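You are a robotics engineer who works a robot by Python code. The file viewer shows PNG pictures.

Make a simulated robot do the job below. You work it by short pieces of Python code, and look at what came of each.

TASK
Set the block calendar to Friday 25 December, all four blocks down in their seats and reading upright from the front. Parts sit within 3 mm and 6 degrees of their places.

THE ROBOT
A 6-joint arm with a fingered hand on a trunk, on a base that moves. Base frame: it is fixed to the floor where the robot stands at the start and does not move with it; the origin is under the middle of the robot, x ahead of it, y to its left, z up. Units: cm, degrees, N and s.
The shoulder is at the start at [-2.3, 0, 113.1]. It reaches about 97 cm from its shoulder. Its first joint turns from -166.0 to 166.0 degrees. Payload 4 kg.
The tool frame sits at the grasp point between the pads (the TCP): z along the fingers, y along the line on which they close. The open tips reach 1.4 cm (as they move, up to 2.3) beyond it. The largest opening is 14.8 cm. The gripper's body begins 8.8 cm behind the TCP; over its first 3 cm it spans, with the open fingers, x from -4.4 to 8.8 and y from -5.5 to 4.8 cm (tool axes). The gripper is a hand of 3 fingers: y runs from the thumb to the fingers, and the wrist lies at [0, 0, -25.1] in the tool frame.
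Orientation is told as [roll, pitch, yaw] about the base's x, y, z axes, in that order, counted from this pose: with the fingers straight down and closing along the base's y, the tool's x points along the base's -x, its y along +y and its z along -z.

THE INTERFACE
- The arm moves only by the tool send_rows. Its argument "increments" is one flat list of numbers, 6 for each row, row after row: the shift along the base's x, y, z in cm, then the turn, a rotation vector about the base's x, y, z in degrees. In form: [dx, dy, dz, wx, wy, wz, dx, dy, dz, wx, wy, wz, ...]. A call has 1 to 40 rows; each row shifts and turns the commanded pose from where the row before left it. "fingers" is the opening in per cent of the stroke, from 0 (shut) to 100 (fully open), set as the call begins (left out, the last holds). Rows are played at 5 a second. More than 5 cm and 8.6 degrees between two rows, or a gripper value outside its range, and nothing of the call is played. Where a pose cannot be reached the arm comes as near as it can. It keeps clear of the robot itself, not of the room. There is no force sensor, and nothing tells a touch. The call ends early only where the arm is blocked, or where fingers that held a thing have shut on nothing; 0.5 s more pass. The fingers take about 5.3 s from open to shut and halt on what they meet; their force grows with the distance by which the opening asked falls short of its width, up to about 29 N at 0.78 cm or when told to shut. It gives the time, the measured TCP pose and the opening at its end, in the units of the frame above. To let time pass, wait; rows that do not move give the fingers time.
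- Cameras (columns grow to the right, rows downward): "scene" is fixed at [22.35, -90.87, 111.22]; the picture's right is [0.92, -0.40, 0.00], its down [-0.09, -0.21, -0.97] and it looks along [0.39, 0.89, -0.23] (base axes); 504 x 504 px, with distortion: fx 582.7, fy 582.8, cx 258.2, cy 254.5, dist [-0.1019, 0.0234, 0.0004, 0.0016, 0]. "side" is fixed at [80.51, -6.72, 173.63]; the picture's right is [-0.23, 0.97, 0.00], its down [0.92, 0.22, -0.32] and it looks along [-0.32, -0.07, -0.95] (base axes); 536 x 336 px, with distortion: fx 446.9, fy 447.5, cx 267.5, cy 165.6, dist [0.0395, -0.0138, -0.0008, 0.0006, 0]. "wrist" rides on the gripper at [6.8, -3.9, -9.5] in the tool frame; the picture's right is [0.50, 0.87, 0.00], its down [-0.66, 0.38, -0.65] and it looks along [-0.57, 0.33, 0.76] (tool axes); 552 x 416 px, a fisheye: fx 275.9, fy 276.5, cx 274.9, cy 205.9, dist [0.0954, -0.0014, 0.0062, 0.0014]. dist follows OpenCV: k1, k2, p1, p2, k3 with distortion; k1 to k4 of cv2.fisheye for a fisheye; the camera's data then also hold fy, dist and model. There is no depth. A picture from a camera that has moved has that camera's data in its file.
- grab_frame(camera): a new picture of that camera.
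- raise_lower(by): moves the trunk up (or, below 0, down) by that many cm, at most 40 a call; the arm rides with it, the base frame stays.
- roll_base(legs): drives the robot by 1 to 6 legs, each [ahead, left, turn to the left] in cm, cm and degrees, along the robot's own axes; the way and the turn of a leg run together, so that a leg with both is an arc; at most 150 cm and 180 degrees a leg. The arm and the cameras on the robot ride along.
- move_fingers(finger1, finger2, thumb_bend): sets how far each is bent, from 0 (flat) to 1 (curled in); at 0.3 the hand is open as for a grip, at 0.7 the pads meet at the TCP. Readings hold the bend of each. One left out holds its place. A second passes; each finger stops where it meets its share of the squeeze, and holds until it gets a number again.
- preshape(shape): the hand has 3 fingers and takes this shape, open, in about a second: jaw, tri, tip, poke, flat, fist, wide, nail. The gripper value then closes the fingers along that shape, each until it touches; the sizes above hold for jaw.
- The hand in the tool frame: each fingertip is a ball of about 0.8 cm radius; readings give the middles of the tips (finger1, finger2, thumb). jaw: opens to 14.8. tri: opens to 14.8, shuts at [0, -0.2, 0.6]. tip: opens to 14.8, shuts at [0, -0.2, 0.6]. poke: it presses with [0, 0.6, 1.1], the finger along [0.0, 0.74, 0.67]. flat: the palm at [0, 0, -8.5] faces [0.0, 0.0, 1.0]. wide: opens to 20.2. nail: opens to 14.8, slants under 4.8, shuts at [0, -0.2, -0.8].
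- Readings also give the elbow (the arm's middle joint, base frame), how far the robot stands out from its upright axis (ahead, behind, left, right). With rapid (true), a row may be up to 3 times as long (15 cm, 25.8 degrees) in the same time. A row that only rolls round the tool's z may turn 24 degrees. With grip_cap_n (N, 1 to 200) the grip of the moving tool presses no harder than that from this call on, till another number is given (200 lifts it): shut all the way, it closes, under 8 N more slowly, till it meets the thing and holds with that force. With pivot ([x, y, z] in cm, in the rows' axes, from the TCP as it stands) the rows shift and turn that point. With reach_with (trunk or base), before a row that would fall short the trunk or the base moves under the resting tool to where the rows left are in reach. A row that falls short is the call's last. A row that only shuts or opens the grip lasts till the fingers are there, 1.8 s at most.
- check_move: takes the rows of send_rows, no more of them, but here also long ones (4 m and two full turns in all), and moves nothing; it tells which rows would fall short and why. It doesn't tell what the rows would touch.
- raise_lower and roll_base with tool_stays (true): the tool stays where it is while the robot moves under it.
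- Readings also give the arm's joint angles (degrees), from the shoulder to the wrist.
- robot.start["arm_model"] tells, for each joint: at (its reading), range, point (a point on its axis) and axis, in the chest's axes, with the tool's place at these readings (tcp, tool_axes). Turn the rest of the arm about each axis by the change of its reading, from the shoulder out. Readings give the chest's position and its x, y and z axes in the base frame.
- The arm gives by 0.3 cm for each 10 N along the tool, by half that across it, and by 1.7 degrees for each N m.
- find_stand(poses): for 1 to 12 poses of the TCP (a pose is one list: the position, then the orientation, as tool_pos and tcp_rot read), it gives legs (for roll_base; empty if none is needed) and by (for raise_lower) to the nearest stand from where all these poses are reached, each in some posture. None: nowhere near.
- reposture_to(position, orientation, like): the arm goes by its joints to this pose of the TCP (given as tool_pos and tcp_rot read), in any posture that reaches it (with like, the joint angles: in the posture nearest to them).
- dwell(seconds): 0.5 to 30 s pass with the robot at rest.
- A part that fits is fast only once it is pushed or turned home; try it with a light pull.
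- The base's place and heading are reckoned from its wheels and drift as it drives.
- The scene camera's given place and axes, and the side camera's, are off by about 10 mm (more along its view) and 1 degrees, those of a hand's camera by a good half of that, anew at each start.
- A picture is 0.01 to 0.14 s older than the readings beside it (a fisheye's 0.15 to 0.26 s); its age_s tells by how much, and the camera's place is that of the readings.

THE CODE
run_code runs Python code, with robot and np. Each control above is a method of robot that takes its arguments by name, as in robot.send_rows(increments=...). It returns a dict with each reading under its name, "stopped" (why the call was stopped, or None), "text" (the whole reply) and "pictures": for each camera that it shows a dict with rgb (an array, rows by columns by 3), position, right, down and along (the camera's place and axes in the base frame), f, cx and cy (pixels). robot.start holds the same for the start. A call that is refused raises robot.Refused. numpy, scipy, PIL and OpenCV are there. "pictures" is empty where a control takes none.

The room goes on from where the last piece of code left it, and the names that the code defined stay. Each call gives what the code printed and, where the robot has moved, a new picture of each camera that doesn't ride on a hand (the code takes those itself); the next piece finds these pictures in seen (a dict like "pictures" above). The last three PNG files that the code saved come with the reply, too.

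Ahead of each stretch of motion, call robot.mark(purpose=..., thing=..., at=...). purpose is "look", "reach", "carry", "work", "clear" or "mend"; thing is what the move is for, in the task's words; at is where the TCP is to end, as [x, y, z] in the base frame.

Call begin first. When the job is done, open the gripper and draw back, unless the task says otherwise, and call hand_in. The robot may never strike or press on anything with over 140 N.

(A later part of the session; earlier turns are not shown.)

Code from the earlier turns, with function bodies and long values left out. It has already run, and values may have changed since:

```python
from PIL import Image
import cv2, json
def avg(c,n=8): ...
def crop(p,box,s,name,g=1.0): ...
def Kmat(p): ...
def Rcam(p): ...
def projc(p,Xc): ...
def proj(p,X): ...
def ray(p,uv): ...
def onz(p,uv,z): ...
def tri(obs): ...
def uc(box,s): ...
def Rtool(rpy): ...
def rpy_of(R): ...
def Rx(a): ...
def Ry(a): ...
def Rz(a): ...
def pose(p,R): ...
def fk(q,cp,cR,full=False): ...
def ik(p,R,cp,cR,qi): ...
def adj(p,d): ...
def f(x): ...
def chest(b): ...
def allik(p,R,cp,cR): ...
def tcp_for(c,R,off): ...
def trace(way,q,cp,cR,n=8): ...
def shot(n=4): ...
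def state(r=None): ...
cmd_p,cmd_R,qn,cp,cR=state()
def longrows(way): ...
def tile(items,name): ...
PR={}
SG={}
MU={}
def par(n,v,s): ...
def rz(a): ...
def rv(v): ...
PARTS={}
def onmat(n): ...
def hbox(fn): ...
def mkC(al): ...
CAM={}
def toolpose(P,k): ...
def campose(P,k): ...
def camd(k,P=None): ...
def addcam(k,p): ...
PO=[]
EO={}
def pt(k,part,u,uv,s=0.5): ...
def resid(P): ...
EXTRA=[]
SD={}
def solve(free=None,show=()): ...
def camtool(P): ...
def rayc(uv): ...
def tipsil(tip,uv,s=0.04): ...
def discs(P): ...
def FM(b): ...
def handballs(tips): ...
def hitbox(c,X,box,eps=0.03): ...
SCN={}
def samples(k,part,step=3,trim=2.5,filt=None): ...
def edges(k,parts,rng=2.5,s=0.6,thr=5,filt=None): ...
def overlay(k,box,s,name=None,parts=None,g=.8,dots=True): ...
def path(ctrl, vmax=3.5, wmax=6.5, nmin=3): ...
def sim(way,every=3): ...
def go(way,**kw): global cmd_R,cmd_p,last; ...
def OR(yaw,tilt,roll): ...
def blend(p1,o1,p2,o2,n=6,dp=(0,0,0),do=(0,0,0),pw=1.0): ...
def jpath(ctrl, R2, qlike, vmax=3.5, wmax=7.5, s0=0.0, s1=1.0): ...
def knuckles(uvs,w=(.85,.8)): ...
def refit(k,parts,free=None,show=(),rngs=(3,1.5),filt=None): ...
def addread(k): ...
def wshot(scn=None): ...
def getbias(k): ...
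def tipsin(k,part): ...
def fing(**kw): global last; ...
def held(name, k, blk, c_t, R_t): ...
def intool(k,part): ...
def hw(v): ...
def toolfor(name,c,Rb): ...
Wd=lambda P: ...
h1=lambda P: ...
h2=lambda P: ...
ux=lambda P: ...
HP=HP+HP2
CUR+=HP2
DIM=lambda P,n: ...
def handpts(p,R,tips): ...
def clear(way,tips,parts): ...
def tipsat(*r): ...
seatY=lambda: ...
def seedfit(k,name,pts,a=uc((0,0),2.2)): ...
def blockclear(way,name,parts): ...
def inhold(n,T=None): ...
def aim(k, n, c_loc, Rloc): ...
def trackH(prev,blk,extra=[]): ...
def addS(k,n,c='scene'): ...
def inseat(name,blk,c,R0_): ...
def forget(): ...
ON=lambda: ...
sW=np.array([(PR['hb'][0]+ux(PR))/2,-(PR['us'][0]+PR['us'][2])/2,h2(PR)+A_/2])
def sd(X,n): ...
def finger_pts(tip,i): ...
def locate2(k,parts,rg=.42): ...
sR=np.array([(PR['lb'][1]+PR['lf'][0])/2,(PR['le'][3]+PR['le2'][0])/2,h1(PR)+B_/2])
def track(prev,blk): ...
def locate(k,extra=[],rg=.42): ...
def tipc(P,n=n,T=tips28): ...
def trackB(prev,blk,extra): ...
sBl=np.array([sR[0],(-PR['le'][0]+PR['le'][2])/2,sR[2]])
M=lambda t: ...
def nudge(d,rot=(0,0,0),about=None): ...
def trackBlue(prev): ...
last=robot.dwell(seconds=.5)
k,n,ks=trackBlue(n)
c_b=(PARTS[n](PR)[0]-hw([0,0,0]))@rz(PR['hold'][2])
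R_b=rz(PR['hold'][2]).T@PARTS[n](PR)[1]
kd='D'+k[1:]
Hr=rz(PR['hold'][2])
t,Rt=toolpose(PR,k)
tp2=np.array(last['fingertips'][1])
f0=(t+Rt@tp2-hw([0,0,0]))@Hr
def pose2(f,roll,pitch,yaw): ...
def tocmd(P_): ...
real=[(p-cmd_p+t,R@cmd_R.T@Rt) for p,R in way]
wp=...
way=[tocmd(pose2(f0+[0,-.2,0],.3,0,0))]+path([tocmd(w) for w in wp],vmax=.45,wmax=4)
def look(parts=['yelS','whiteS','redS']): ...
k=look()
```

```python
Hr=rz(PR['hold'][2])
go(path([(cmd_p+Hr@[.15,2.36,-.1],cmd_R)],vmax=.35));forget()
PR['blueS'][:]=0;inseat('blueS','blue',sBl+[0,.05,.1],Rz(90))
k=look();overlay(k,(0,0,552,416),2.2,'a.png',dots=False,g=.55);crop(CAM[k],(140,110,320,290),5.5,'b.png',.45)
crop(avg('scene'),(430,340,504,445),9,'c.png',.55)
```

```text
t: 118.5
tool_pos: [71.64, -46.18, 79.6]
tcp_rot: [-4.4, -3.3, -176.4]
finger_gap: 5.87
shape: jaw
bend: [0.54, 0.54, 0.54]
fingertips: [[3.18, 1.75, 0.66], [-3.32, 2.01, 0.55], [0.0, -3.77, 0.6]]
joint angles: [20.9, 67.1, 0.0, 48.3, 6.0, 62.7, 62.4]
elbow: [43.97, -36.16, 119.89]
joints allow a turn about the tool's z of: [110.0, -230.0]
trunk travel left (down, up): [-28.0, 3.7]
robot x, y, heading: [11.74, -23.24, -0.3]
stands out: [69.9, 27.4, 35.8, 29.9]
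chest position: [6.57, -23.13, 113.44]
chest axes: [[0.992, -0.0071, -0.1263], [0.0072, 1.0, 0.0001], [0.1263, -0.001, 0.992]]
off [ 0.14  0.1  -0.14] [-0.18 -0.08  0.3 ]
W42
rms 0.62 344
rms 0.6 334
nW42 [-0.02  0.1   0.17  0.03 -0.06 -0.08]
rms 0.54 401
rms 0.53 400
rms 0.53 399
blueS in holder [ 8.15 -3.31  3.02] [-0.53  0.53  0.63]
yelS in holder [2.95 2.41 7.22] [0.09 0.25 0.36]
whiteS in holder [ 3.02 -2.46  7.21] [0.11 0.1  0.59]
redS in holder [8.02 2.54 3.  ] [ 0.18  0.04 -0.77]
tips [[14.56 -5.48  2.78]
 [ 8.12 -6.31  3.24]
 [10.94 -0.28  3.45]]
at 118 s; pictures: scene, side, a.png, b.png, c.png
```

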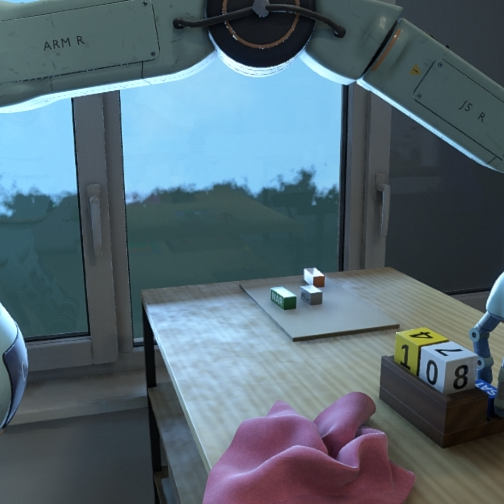

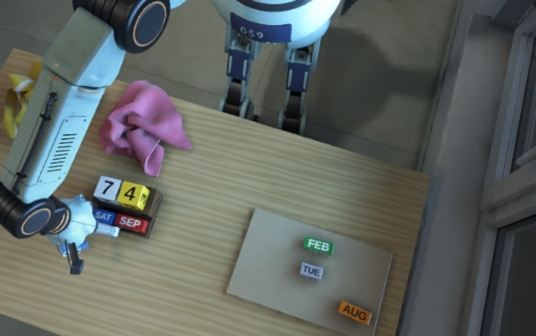

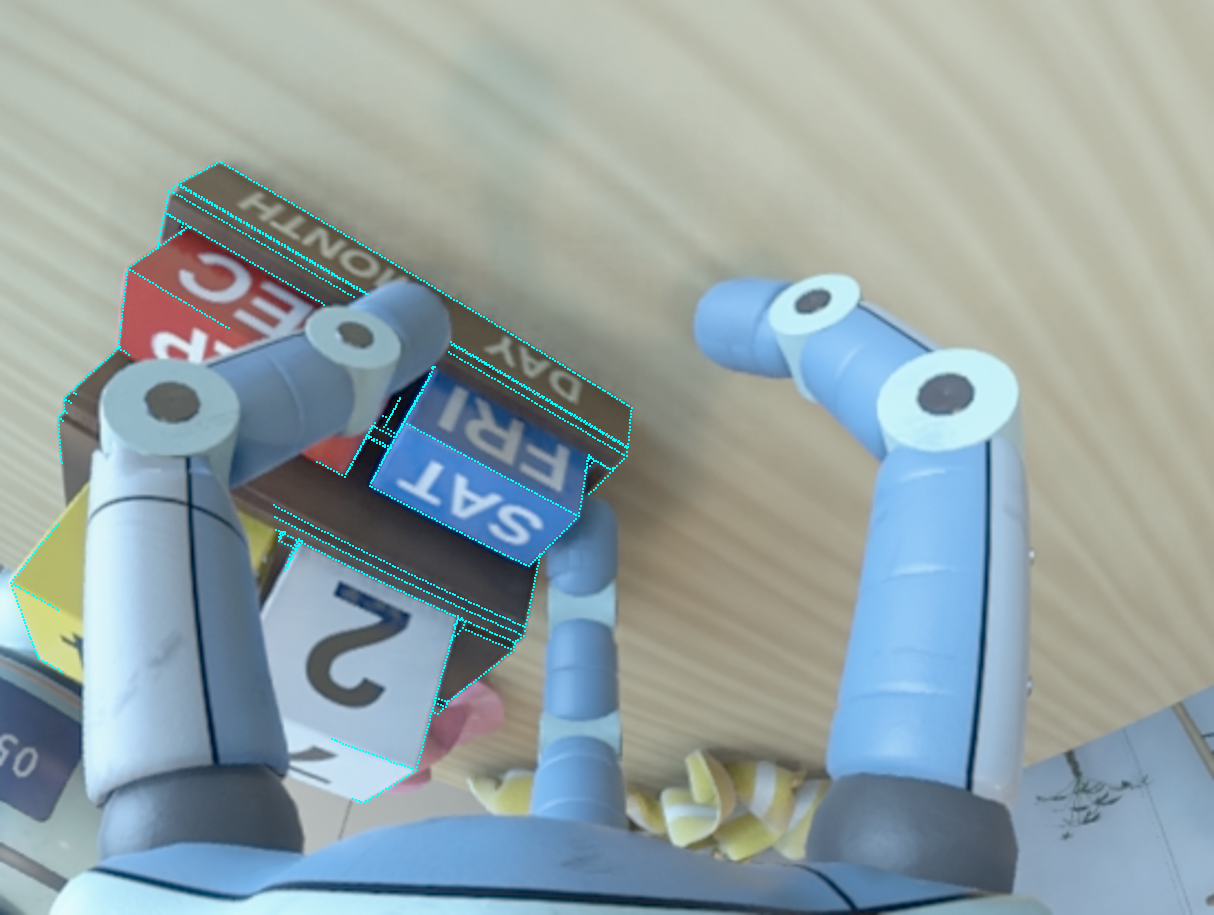

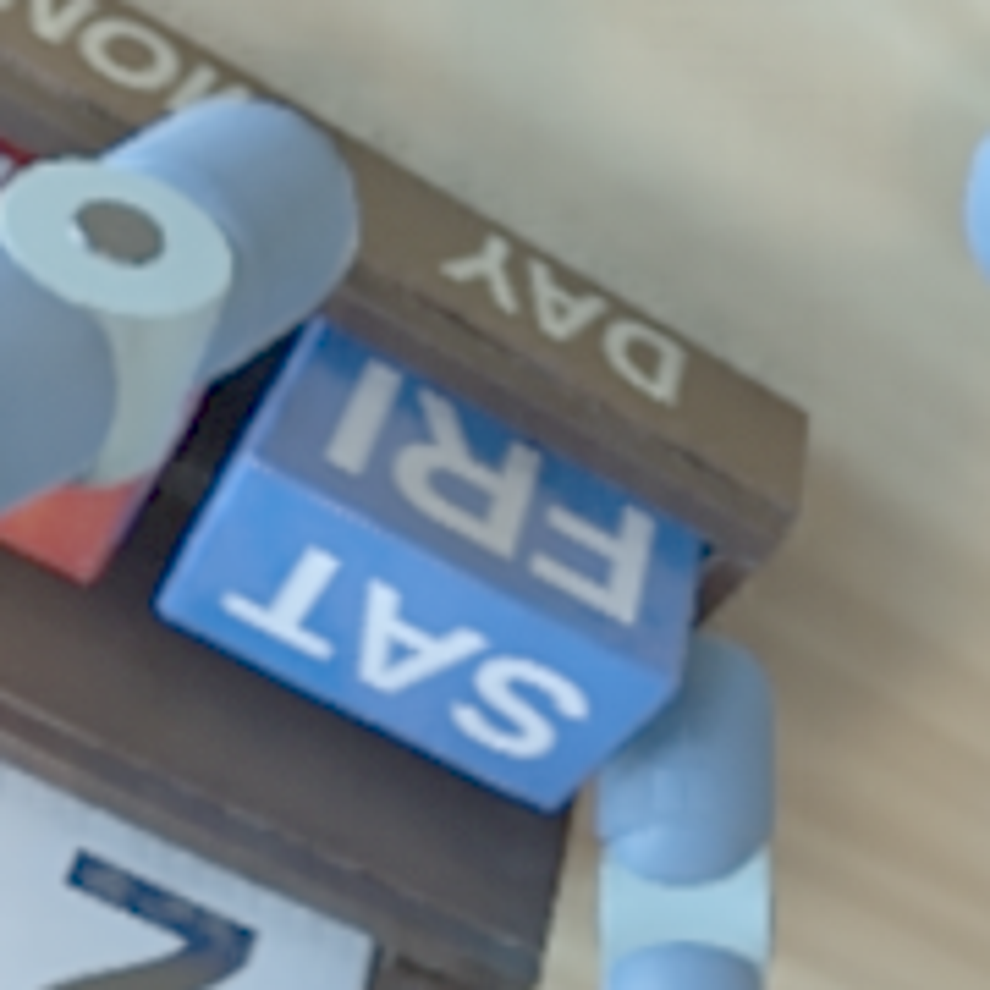

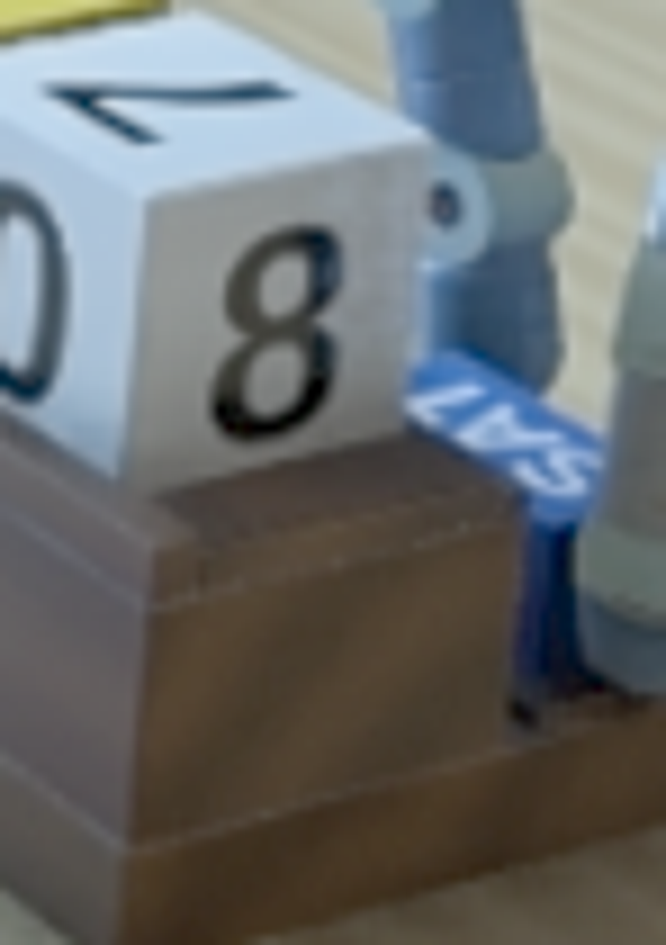

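```python
w1=[(cmd_p+Hr@[.05,-.5,0],cmd_R)]
way=w1+path([(cmd_p+Hr@[.7,-3.5,.6],cmd_R),(cmd_p+Hr@[1,-2.5,13],cmd_R)],vmax=2.2);sim(way,0);clear(way[:3],tipsat(5),CUR);clear(way[3:],tipsat(8.2),CUR)
chk=robot.check_move(increments=longrows(way))['text'];assert chk.startswith('every'),chk
robot.mark(purpose='clear',thing='block calendar',at=[float(v) for v in way[-1][0]])
go(way,fingers=100);last=robot.dwell(seconds=2);print(last['finger_gap']);forget()
k=look()
ks='S'+k[1:];kd='D'+k[1:];addcam(ks,avg('scene'));addcam(kd,avg('side'));SCN[ks]=SCN[kd]=list(CUR)
ALL=['yelS','whiteS','redS','blueS']
for x in ALL: SG[x][:]=(.3,.3,.3,5,5,5)
for g in(2,1.5):
    edges(ks,['yelS','whiteS','blueS'],rng=g);edges(kd,ALL,rng=1.25);edges(k,ALL,rng=g);edges(ks,HP,rng=1,thr=3,s=1.2);solve(ALL+['n'+k,'hold'])
print(PR['hold']);[inhold(x) for x in ALL];print(sW*[1,-1,1],sW,sR,sBl)
im=Image.fromarray((255*(CAM[k]['rgb']/255.)**.6).astype(np.uint8));c=proj(camd(k),hw([6,0,4]))[0]
im.crop((int(c[0]-100),int(c[1]-100),int(c[0]+100),int(c[1]+100))).resize((900,900),Image.BICUBIC).rotate(-152,Image.BICUBIC).save('a.png')
tile([(CAM[ks],(370,315,504,455),5,.55),(CAM[kd],(80,165,170,250),7,.6)],'b.png')
```

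```text
rows 10 max step [1. 2. 2. 0. 2. 0.] min|J5| 63.0 err 0.0
{'hbase': (1.01, 'f2'), 'hriser': (0.94, 'f2'), 'ufront': (1.0, 'f2'), 'uL': (1.23, 'f2'), 'lback': (0.71, 'f2'), 'lfront': (1.0, 'th'), 'lL': (0.73, 'f2'), 'lM': (1.7, 'th'), 'redS': (0.88, 'th'), 'blueS': (1.03, 'f2'), 'table': (1.84, 'f1')}
{'redS': (2.2, 'th')}
t: 121.0
tool_pos: [72.64, -48.78, 92.58]
tcp_rot: [-4.5, -3.3, -176.4]
finger_gap: 14.71
shape: jaw
bend: [0.3, 0.29, 0.3]
fingertips: [[7.06, 4.14, 0.56], [-7.19, 4.11, 0.65], [0.1, -8.21, 0.59]]
joint angles: [23.0, 60.8, 0.0, 39.4, 5.6, 78.1, 61.9]
elbow: [42.99, -36.85, 123.94]
joints allow a turn about the tool's z of: [110.0, -230.0]
trunk travel left (down, up): [-28.0, 3.7]
robot x, y, heading: [11.74, -23.24, -0.3]
stands out: [70.9, 27.4, 35.8, 32.5]
chest position: [6.59, -23.12, 113.44]
chest axes: [[0.9919, -0.0071, -0.1265], [0.0072, 1.0, 0.0], [0.1265, -0.001, 0.992]]
off [ 0.21  0.03 -0.16] [-0.08 -0.08  0.29]
14.71
W43
rms 0.7 444
rms 0.66 433
nW43 [ 0.04  0.04 -0.05  0.11 -0.15 -0.03]
rms 0.64 463
rms 0.65 478
rms 0.63 478
blueS in holder [ 8.02 -3.34  3.02] [ 0.32  2.11 -1.42]
yelS in holder [2.96 2.46 7.2 ] [-0.01  0.02  1.24]
whiteS in holder [ 3.05 -2.45  7.24] [-0.02  0.27  0.49]
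redS in holder [7.91 2.59 2.89] [-0.24  0.3   0.36]
tips [[ 19.73 -10.    15.4 ]
 [  5.55 -11.22  16.08]
 [ 11.77   1.65  16.72]]
rms 0.57 968
rms 0.55 948
[ 60.36 -41.92  -1.57]
yelS in holder [2.94 2.48 7.15] [-0.05 -0.27  1.29]
whiteS in holder [ 2.99 -2.42  7.16] [-0.05  0.18  0.1 ]
redS in holder [7.99 2.53 3.12] [-1.91  5.34  1.21]
blueS in holder [ 8.01 -3.35  2.98] [-0.6   1.58 -0.91]
[2.96 2.5  7.23] [ 2.96 -2.5   7.23] [7.99 2.49 2.85] [ 7.99 -3.44  2.85]
at 123 s; pictures: scene, side, a.png, b.png
```

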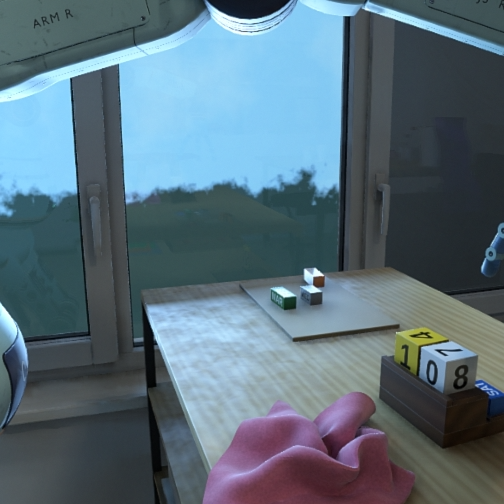

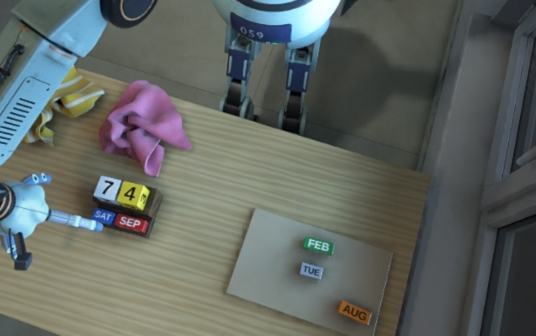

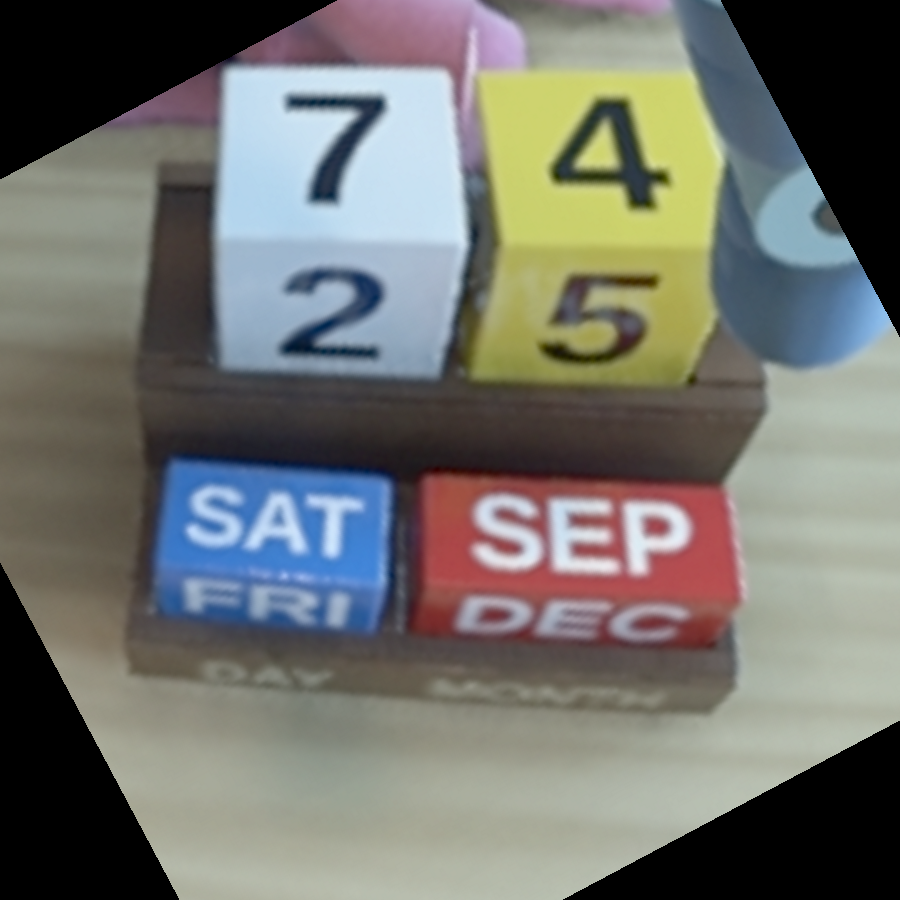

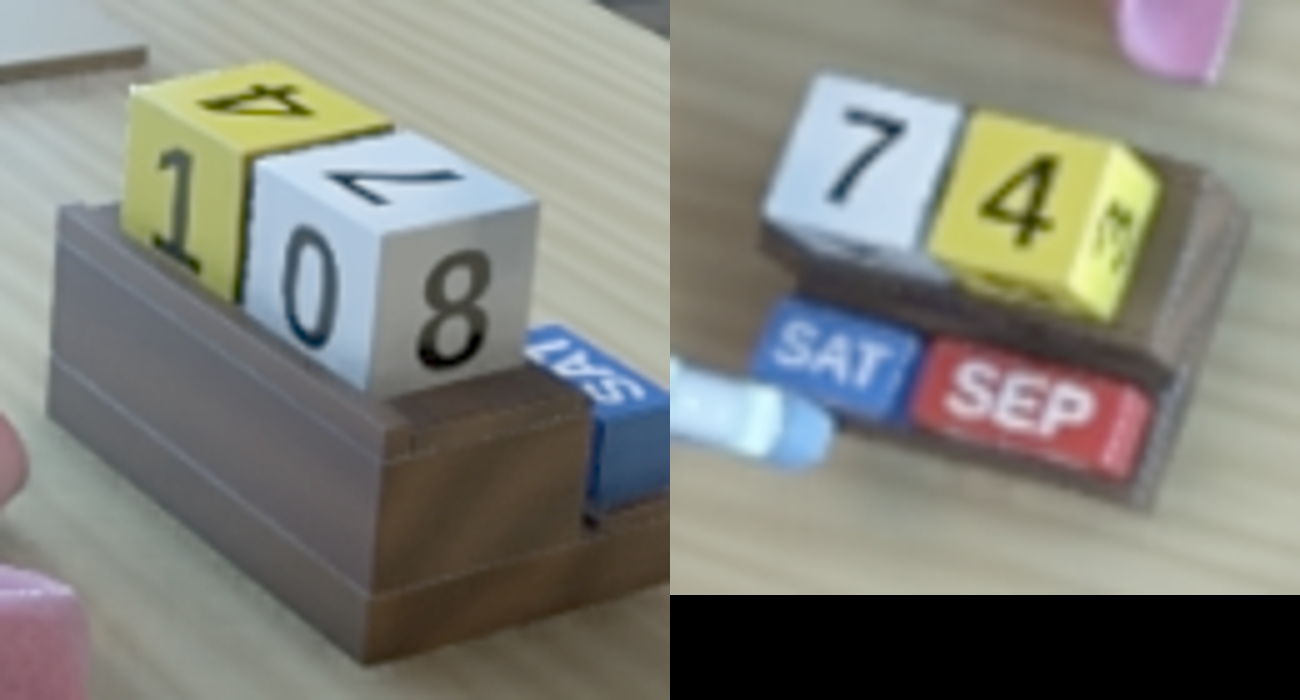

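```python
EXTRA.clear();PO.clear();EO.clear()
for x,ks_ in [('redS',['W39','W40','W41','W42','W43']),('blueS',['W42','W43'])]:
    SG[x][:]=(.4,.4,.4,10,10,10);keep={}
    for kk_ in ks_:
        for p0 in (0,5):
            EO.clear();PR[x][:]=(0,.05,.12,0,p0,0)
            for g in(3,2,1.5):
                edges(kk_,[x],rng=g,thr=2)
                import io,contextlib
                with contextlib.redirect_stdout(io.StringIO()): solve([x])
            print(x,kk_,p0,PR[x],SD[x][3:])
        if kk_ in('W41','W42','W43'): keep.update(EO)
    EO.clear();EO.update(keep);solve([x],show=[x])
i1=overlay('W41',(10,45,170,190),4,parts=['redS'],g=.6,dots=False);i2=overlay('W42',(45,70,205,225),4,parts=['redS'],g=.6,dots=False)
o=Image.new('RGB',(1280,620));o.paste(i1,(0,0));o.paste(i2,(640,0));o.save('a.png')
overlay(kd,(220,195,410,336),5,'b.png',parts=['green','grey','orange','mat'],dots=False)
```

```text
redS W39 0 [-0.11  0.02  0.05 -0.    0.81 -0.42] [0.63 0.22 0.52]
redS W39 5 [ 0.03 -0.02  0.18 -2.03  8.64  1.35] [0.73 0.32 0.54]
redS W40 0 [-0.11  0.09  0.07  0.14  0.81 -0.16] [0.45 0.24 0.38]
redS W40 5 [-0.05  0.07  0.12 -1.61  9.26  1.66] [0.52 0.34 0.39]
redS W41 0 [ 0.08 -0.05  0.17  0.51 -0.29 -0.75] [0.74 0.39 0.7 ]
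redS W41 5 [ 0.08 -0.05  0.17  0.51 -0.29 -0.75] [0.75 0.39 0.7 ]
redS W42 0 [ 0.03  0.05  0.15  0.62 -0.15 -1.22] [0.38 0.64 0.43]
redS W42 5 [ 0.03  0.05  0.15  0.62 -0.15 -1.22] [0.38 0.64 0.43]
redS W43 0 [-0.07  0.06  0.14 -2.32  6.19  1.28] [0.64 0.69 0.42]
redS W43 5 [-0.07  0.06  0.14 -2.32  6.19  1.28] [0.64 0.69 0.42]
rms 0.92 165
redS [-0.03  0.07  0.1  -0.26  0.8  -0.15] +- [0.01 0.01 0.02 0.31 0.29 0.27]
blueS W42 0 [ 0.14  0.07  0.07 -0.54  0.53  0.6 ] [0.25 0.36 0.26]
blueS W42 5 [ 0.14  0.07  0.07 -0.54  0.53  0.6 ] [0.25 0.36 0.26]
blueS W43 0 [ 0.03  0.06  0.06  0.33  2.13 -1.49] [1.54 0.61 0.81]
blueS W43 5 [ 0.03  0.06  0.06  0.32  2.1  -1.49] [1.55 0.59 0.8 ]
rms 0.64 155
blueS [ 0.04  0.06  0.   -0.48  1.23  0.16] +- [0.02 0.   0.02 0.26 0.31 0.25]
at 123 s; pictures: a.png, b.png
```

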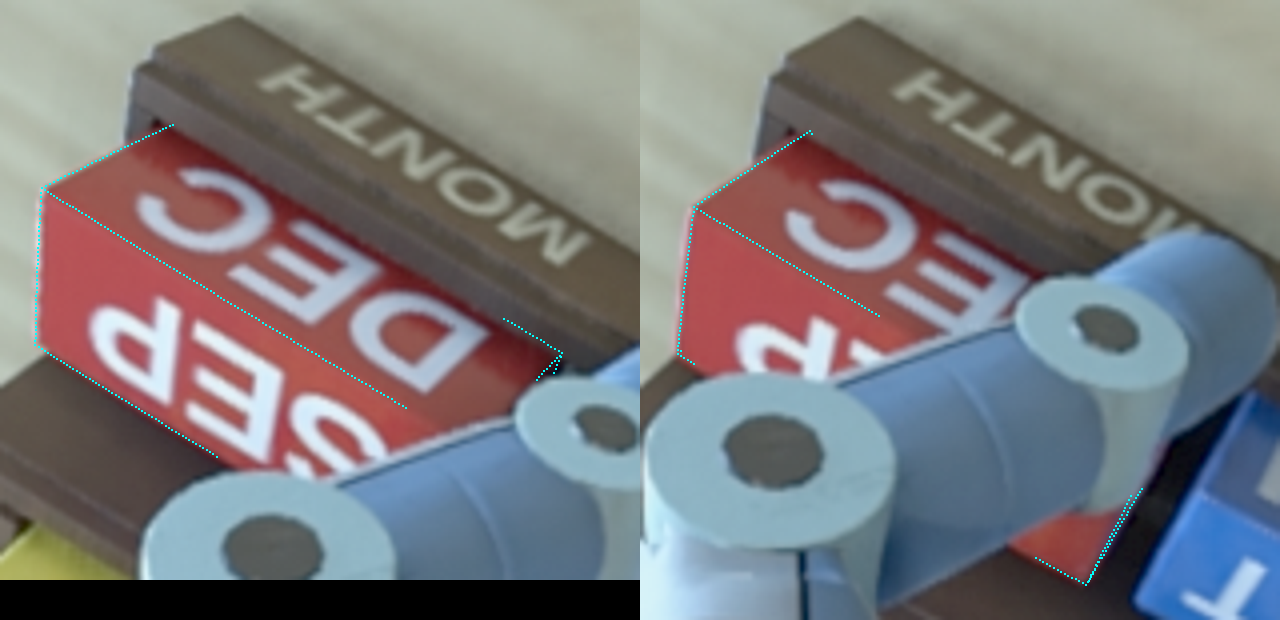

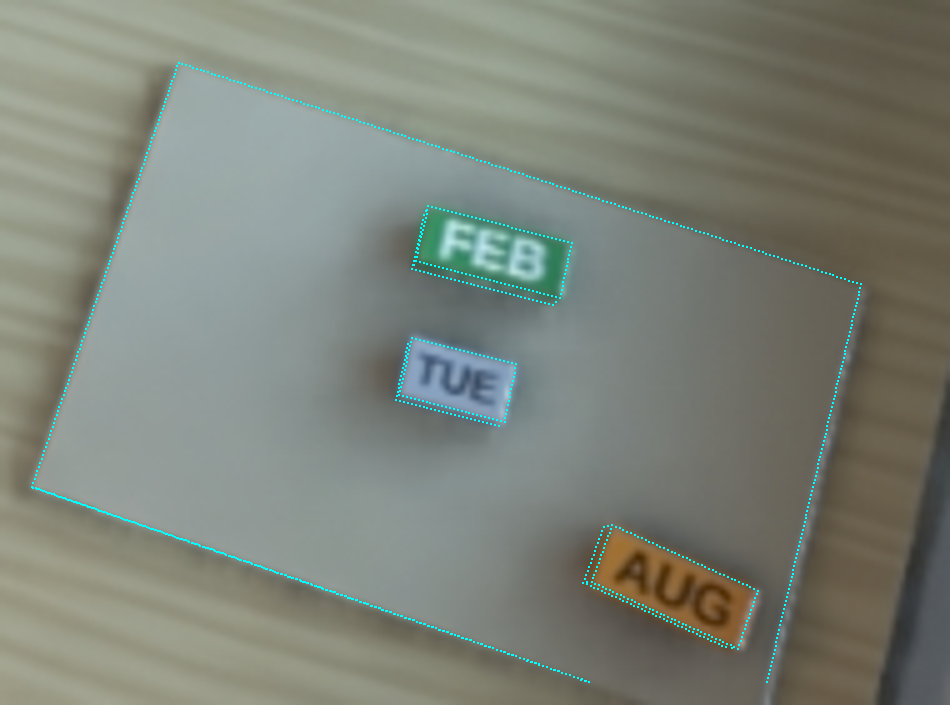

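```python
PR['redS'][:]=(-.08,.1,.06,0,0,0);EO.clear();edges('W43',['redS'],rng=2,thr=2)
c=proj(camd('W43'),hw(sR))[0];bx=(int(c[0]-50),int(c[1]-45),int(c[0]+50),int(c[1]+45))
i1=overlay('W43',bx,6.5,parts=['redS'],g=.6);i2=overlay('W43',bx,6.5,parts=['green'],g=.6)
o=Image.new('RGB',(1300,585));o.paste(i1,(0,0));o.paste(i2,(650,0));o.save('a.png')
A0=CAM['D40']['rgb'][212:234,118:150].astype(np.float32).mean(2);A1=CAM['D43']['rgb'][212:234,118:150].astype(np.float32).mean(2)
print(cv2.findTransformECC(A0,A1,np.eye(2,3,dtype=np.float32),cv2.MOTION_TRANSLATION))
```

```text
(0.8553277024467767, array([[1.  , 0.  , 0.03],
       [0.  , 1.  , 0.03]], dtype=float32))
at 123 s; pictures: a.png
```

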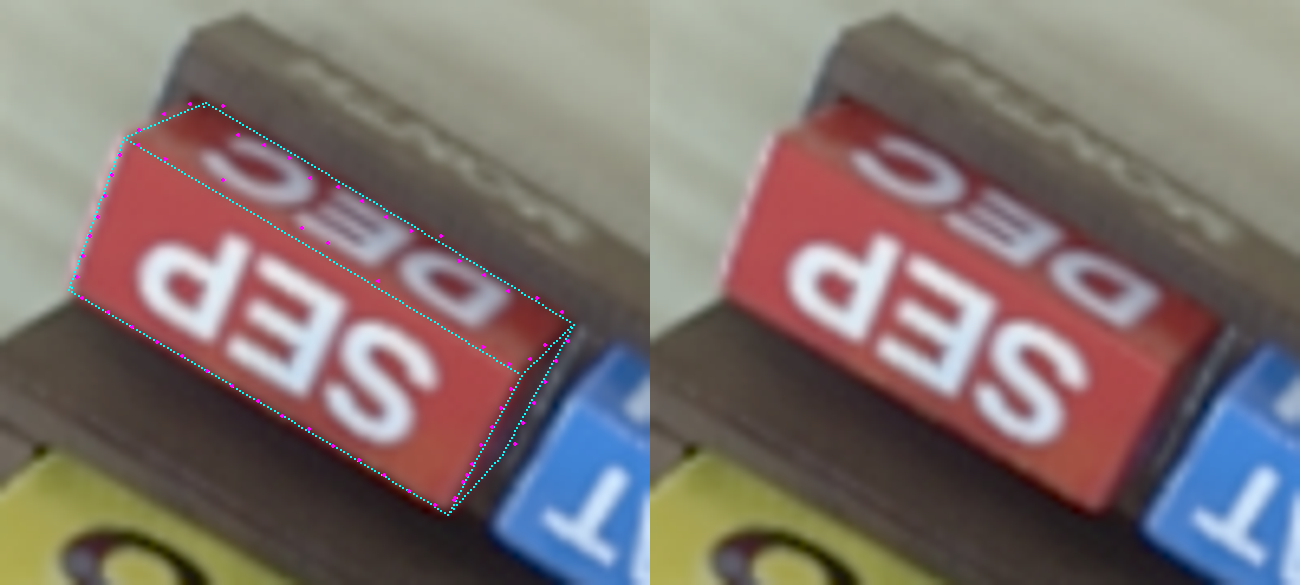

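Request:
hand_in()

```text
Handed in.
```

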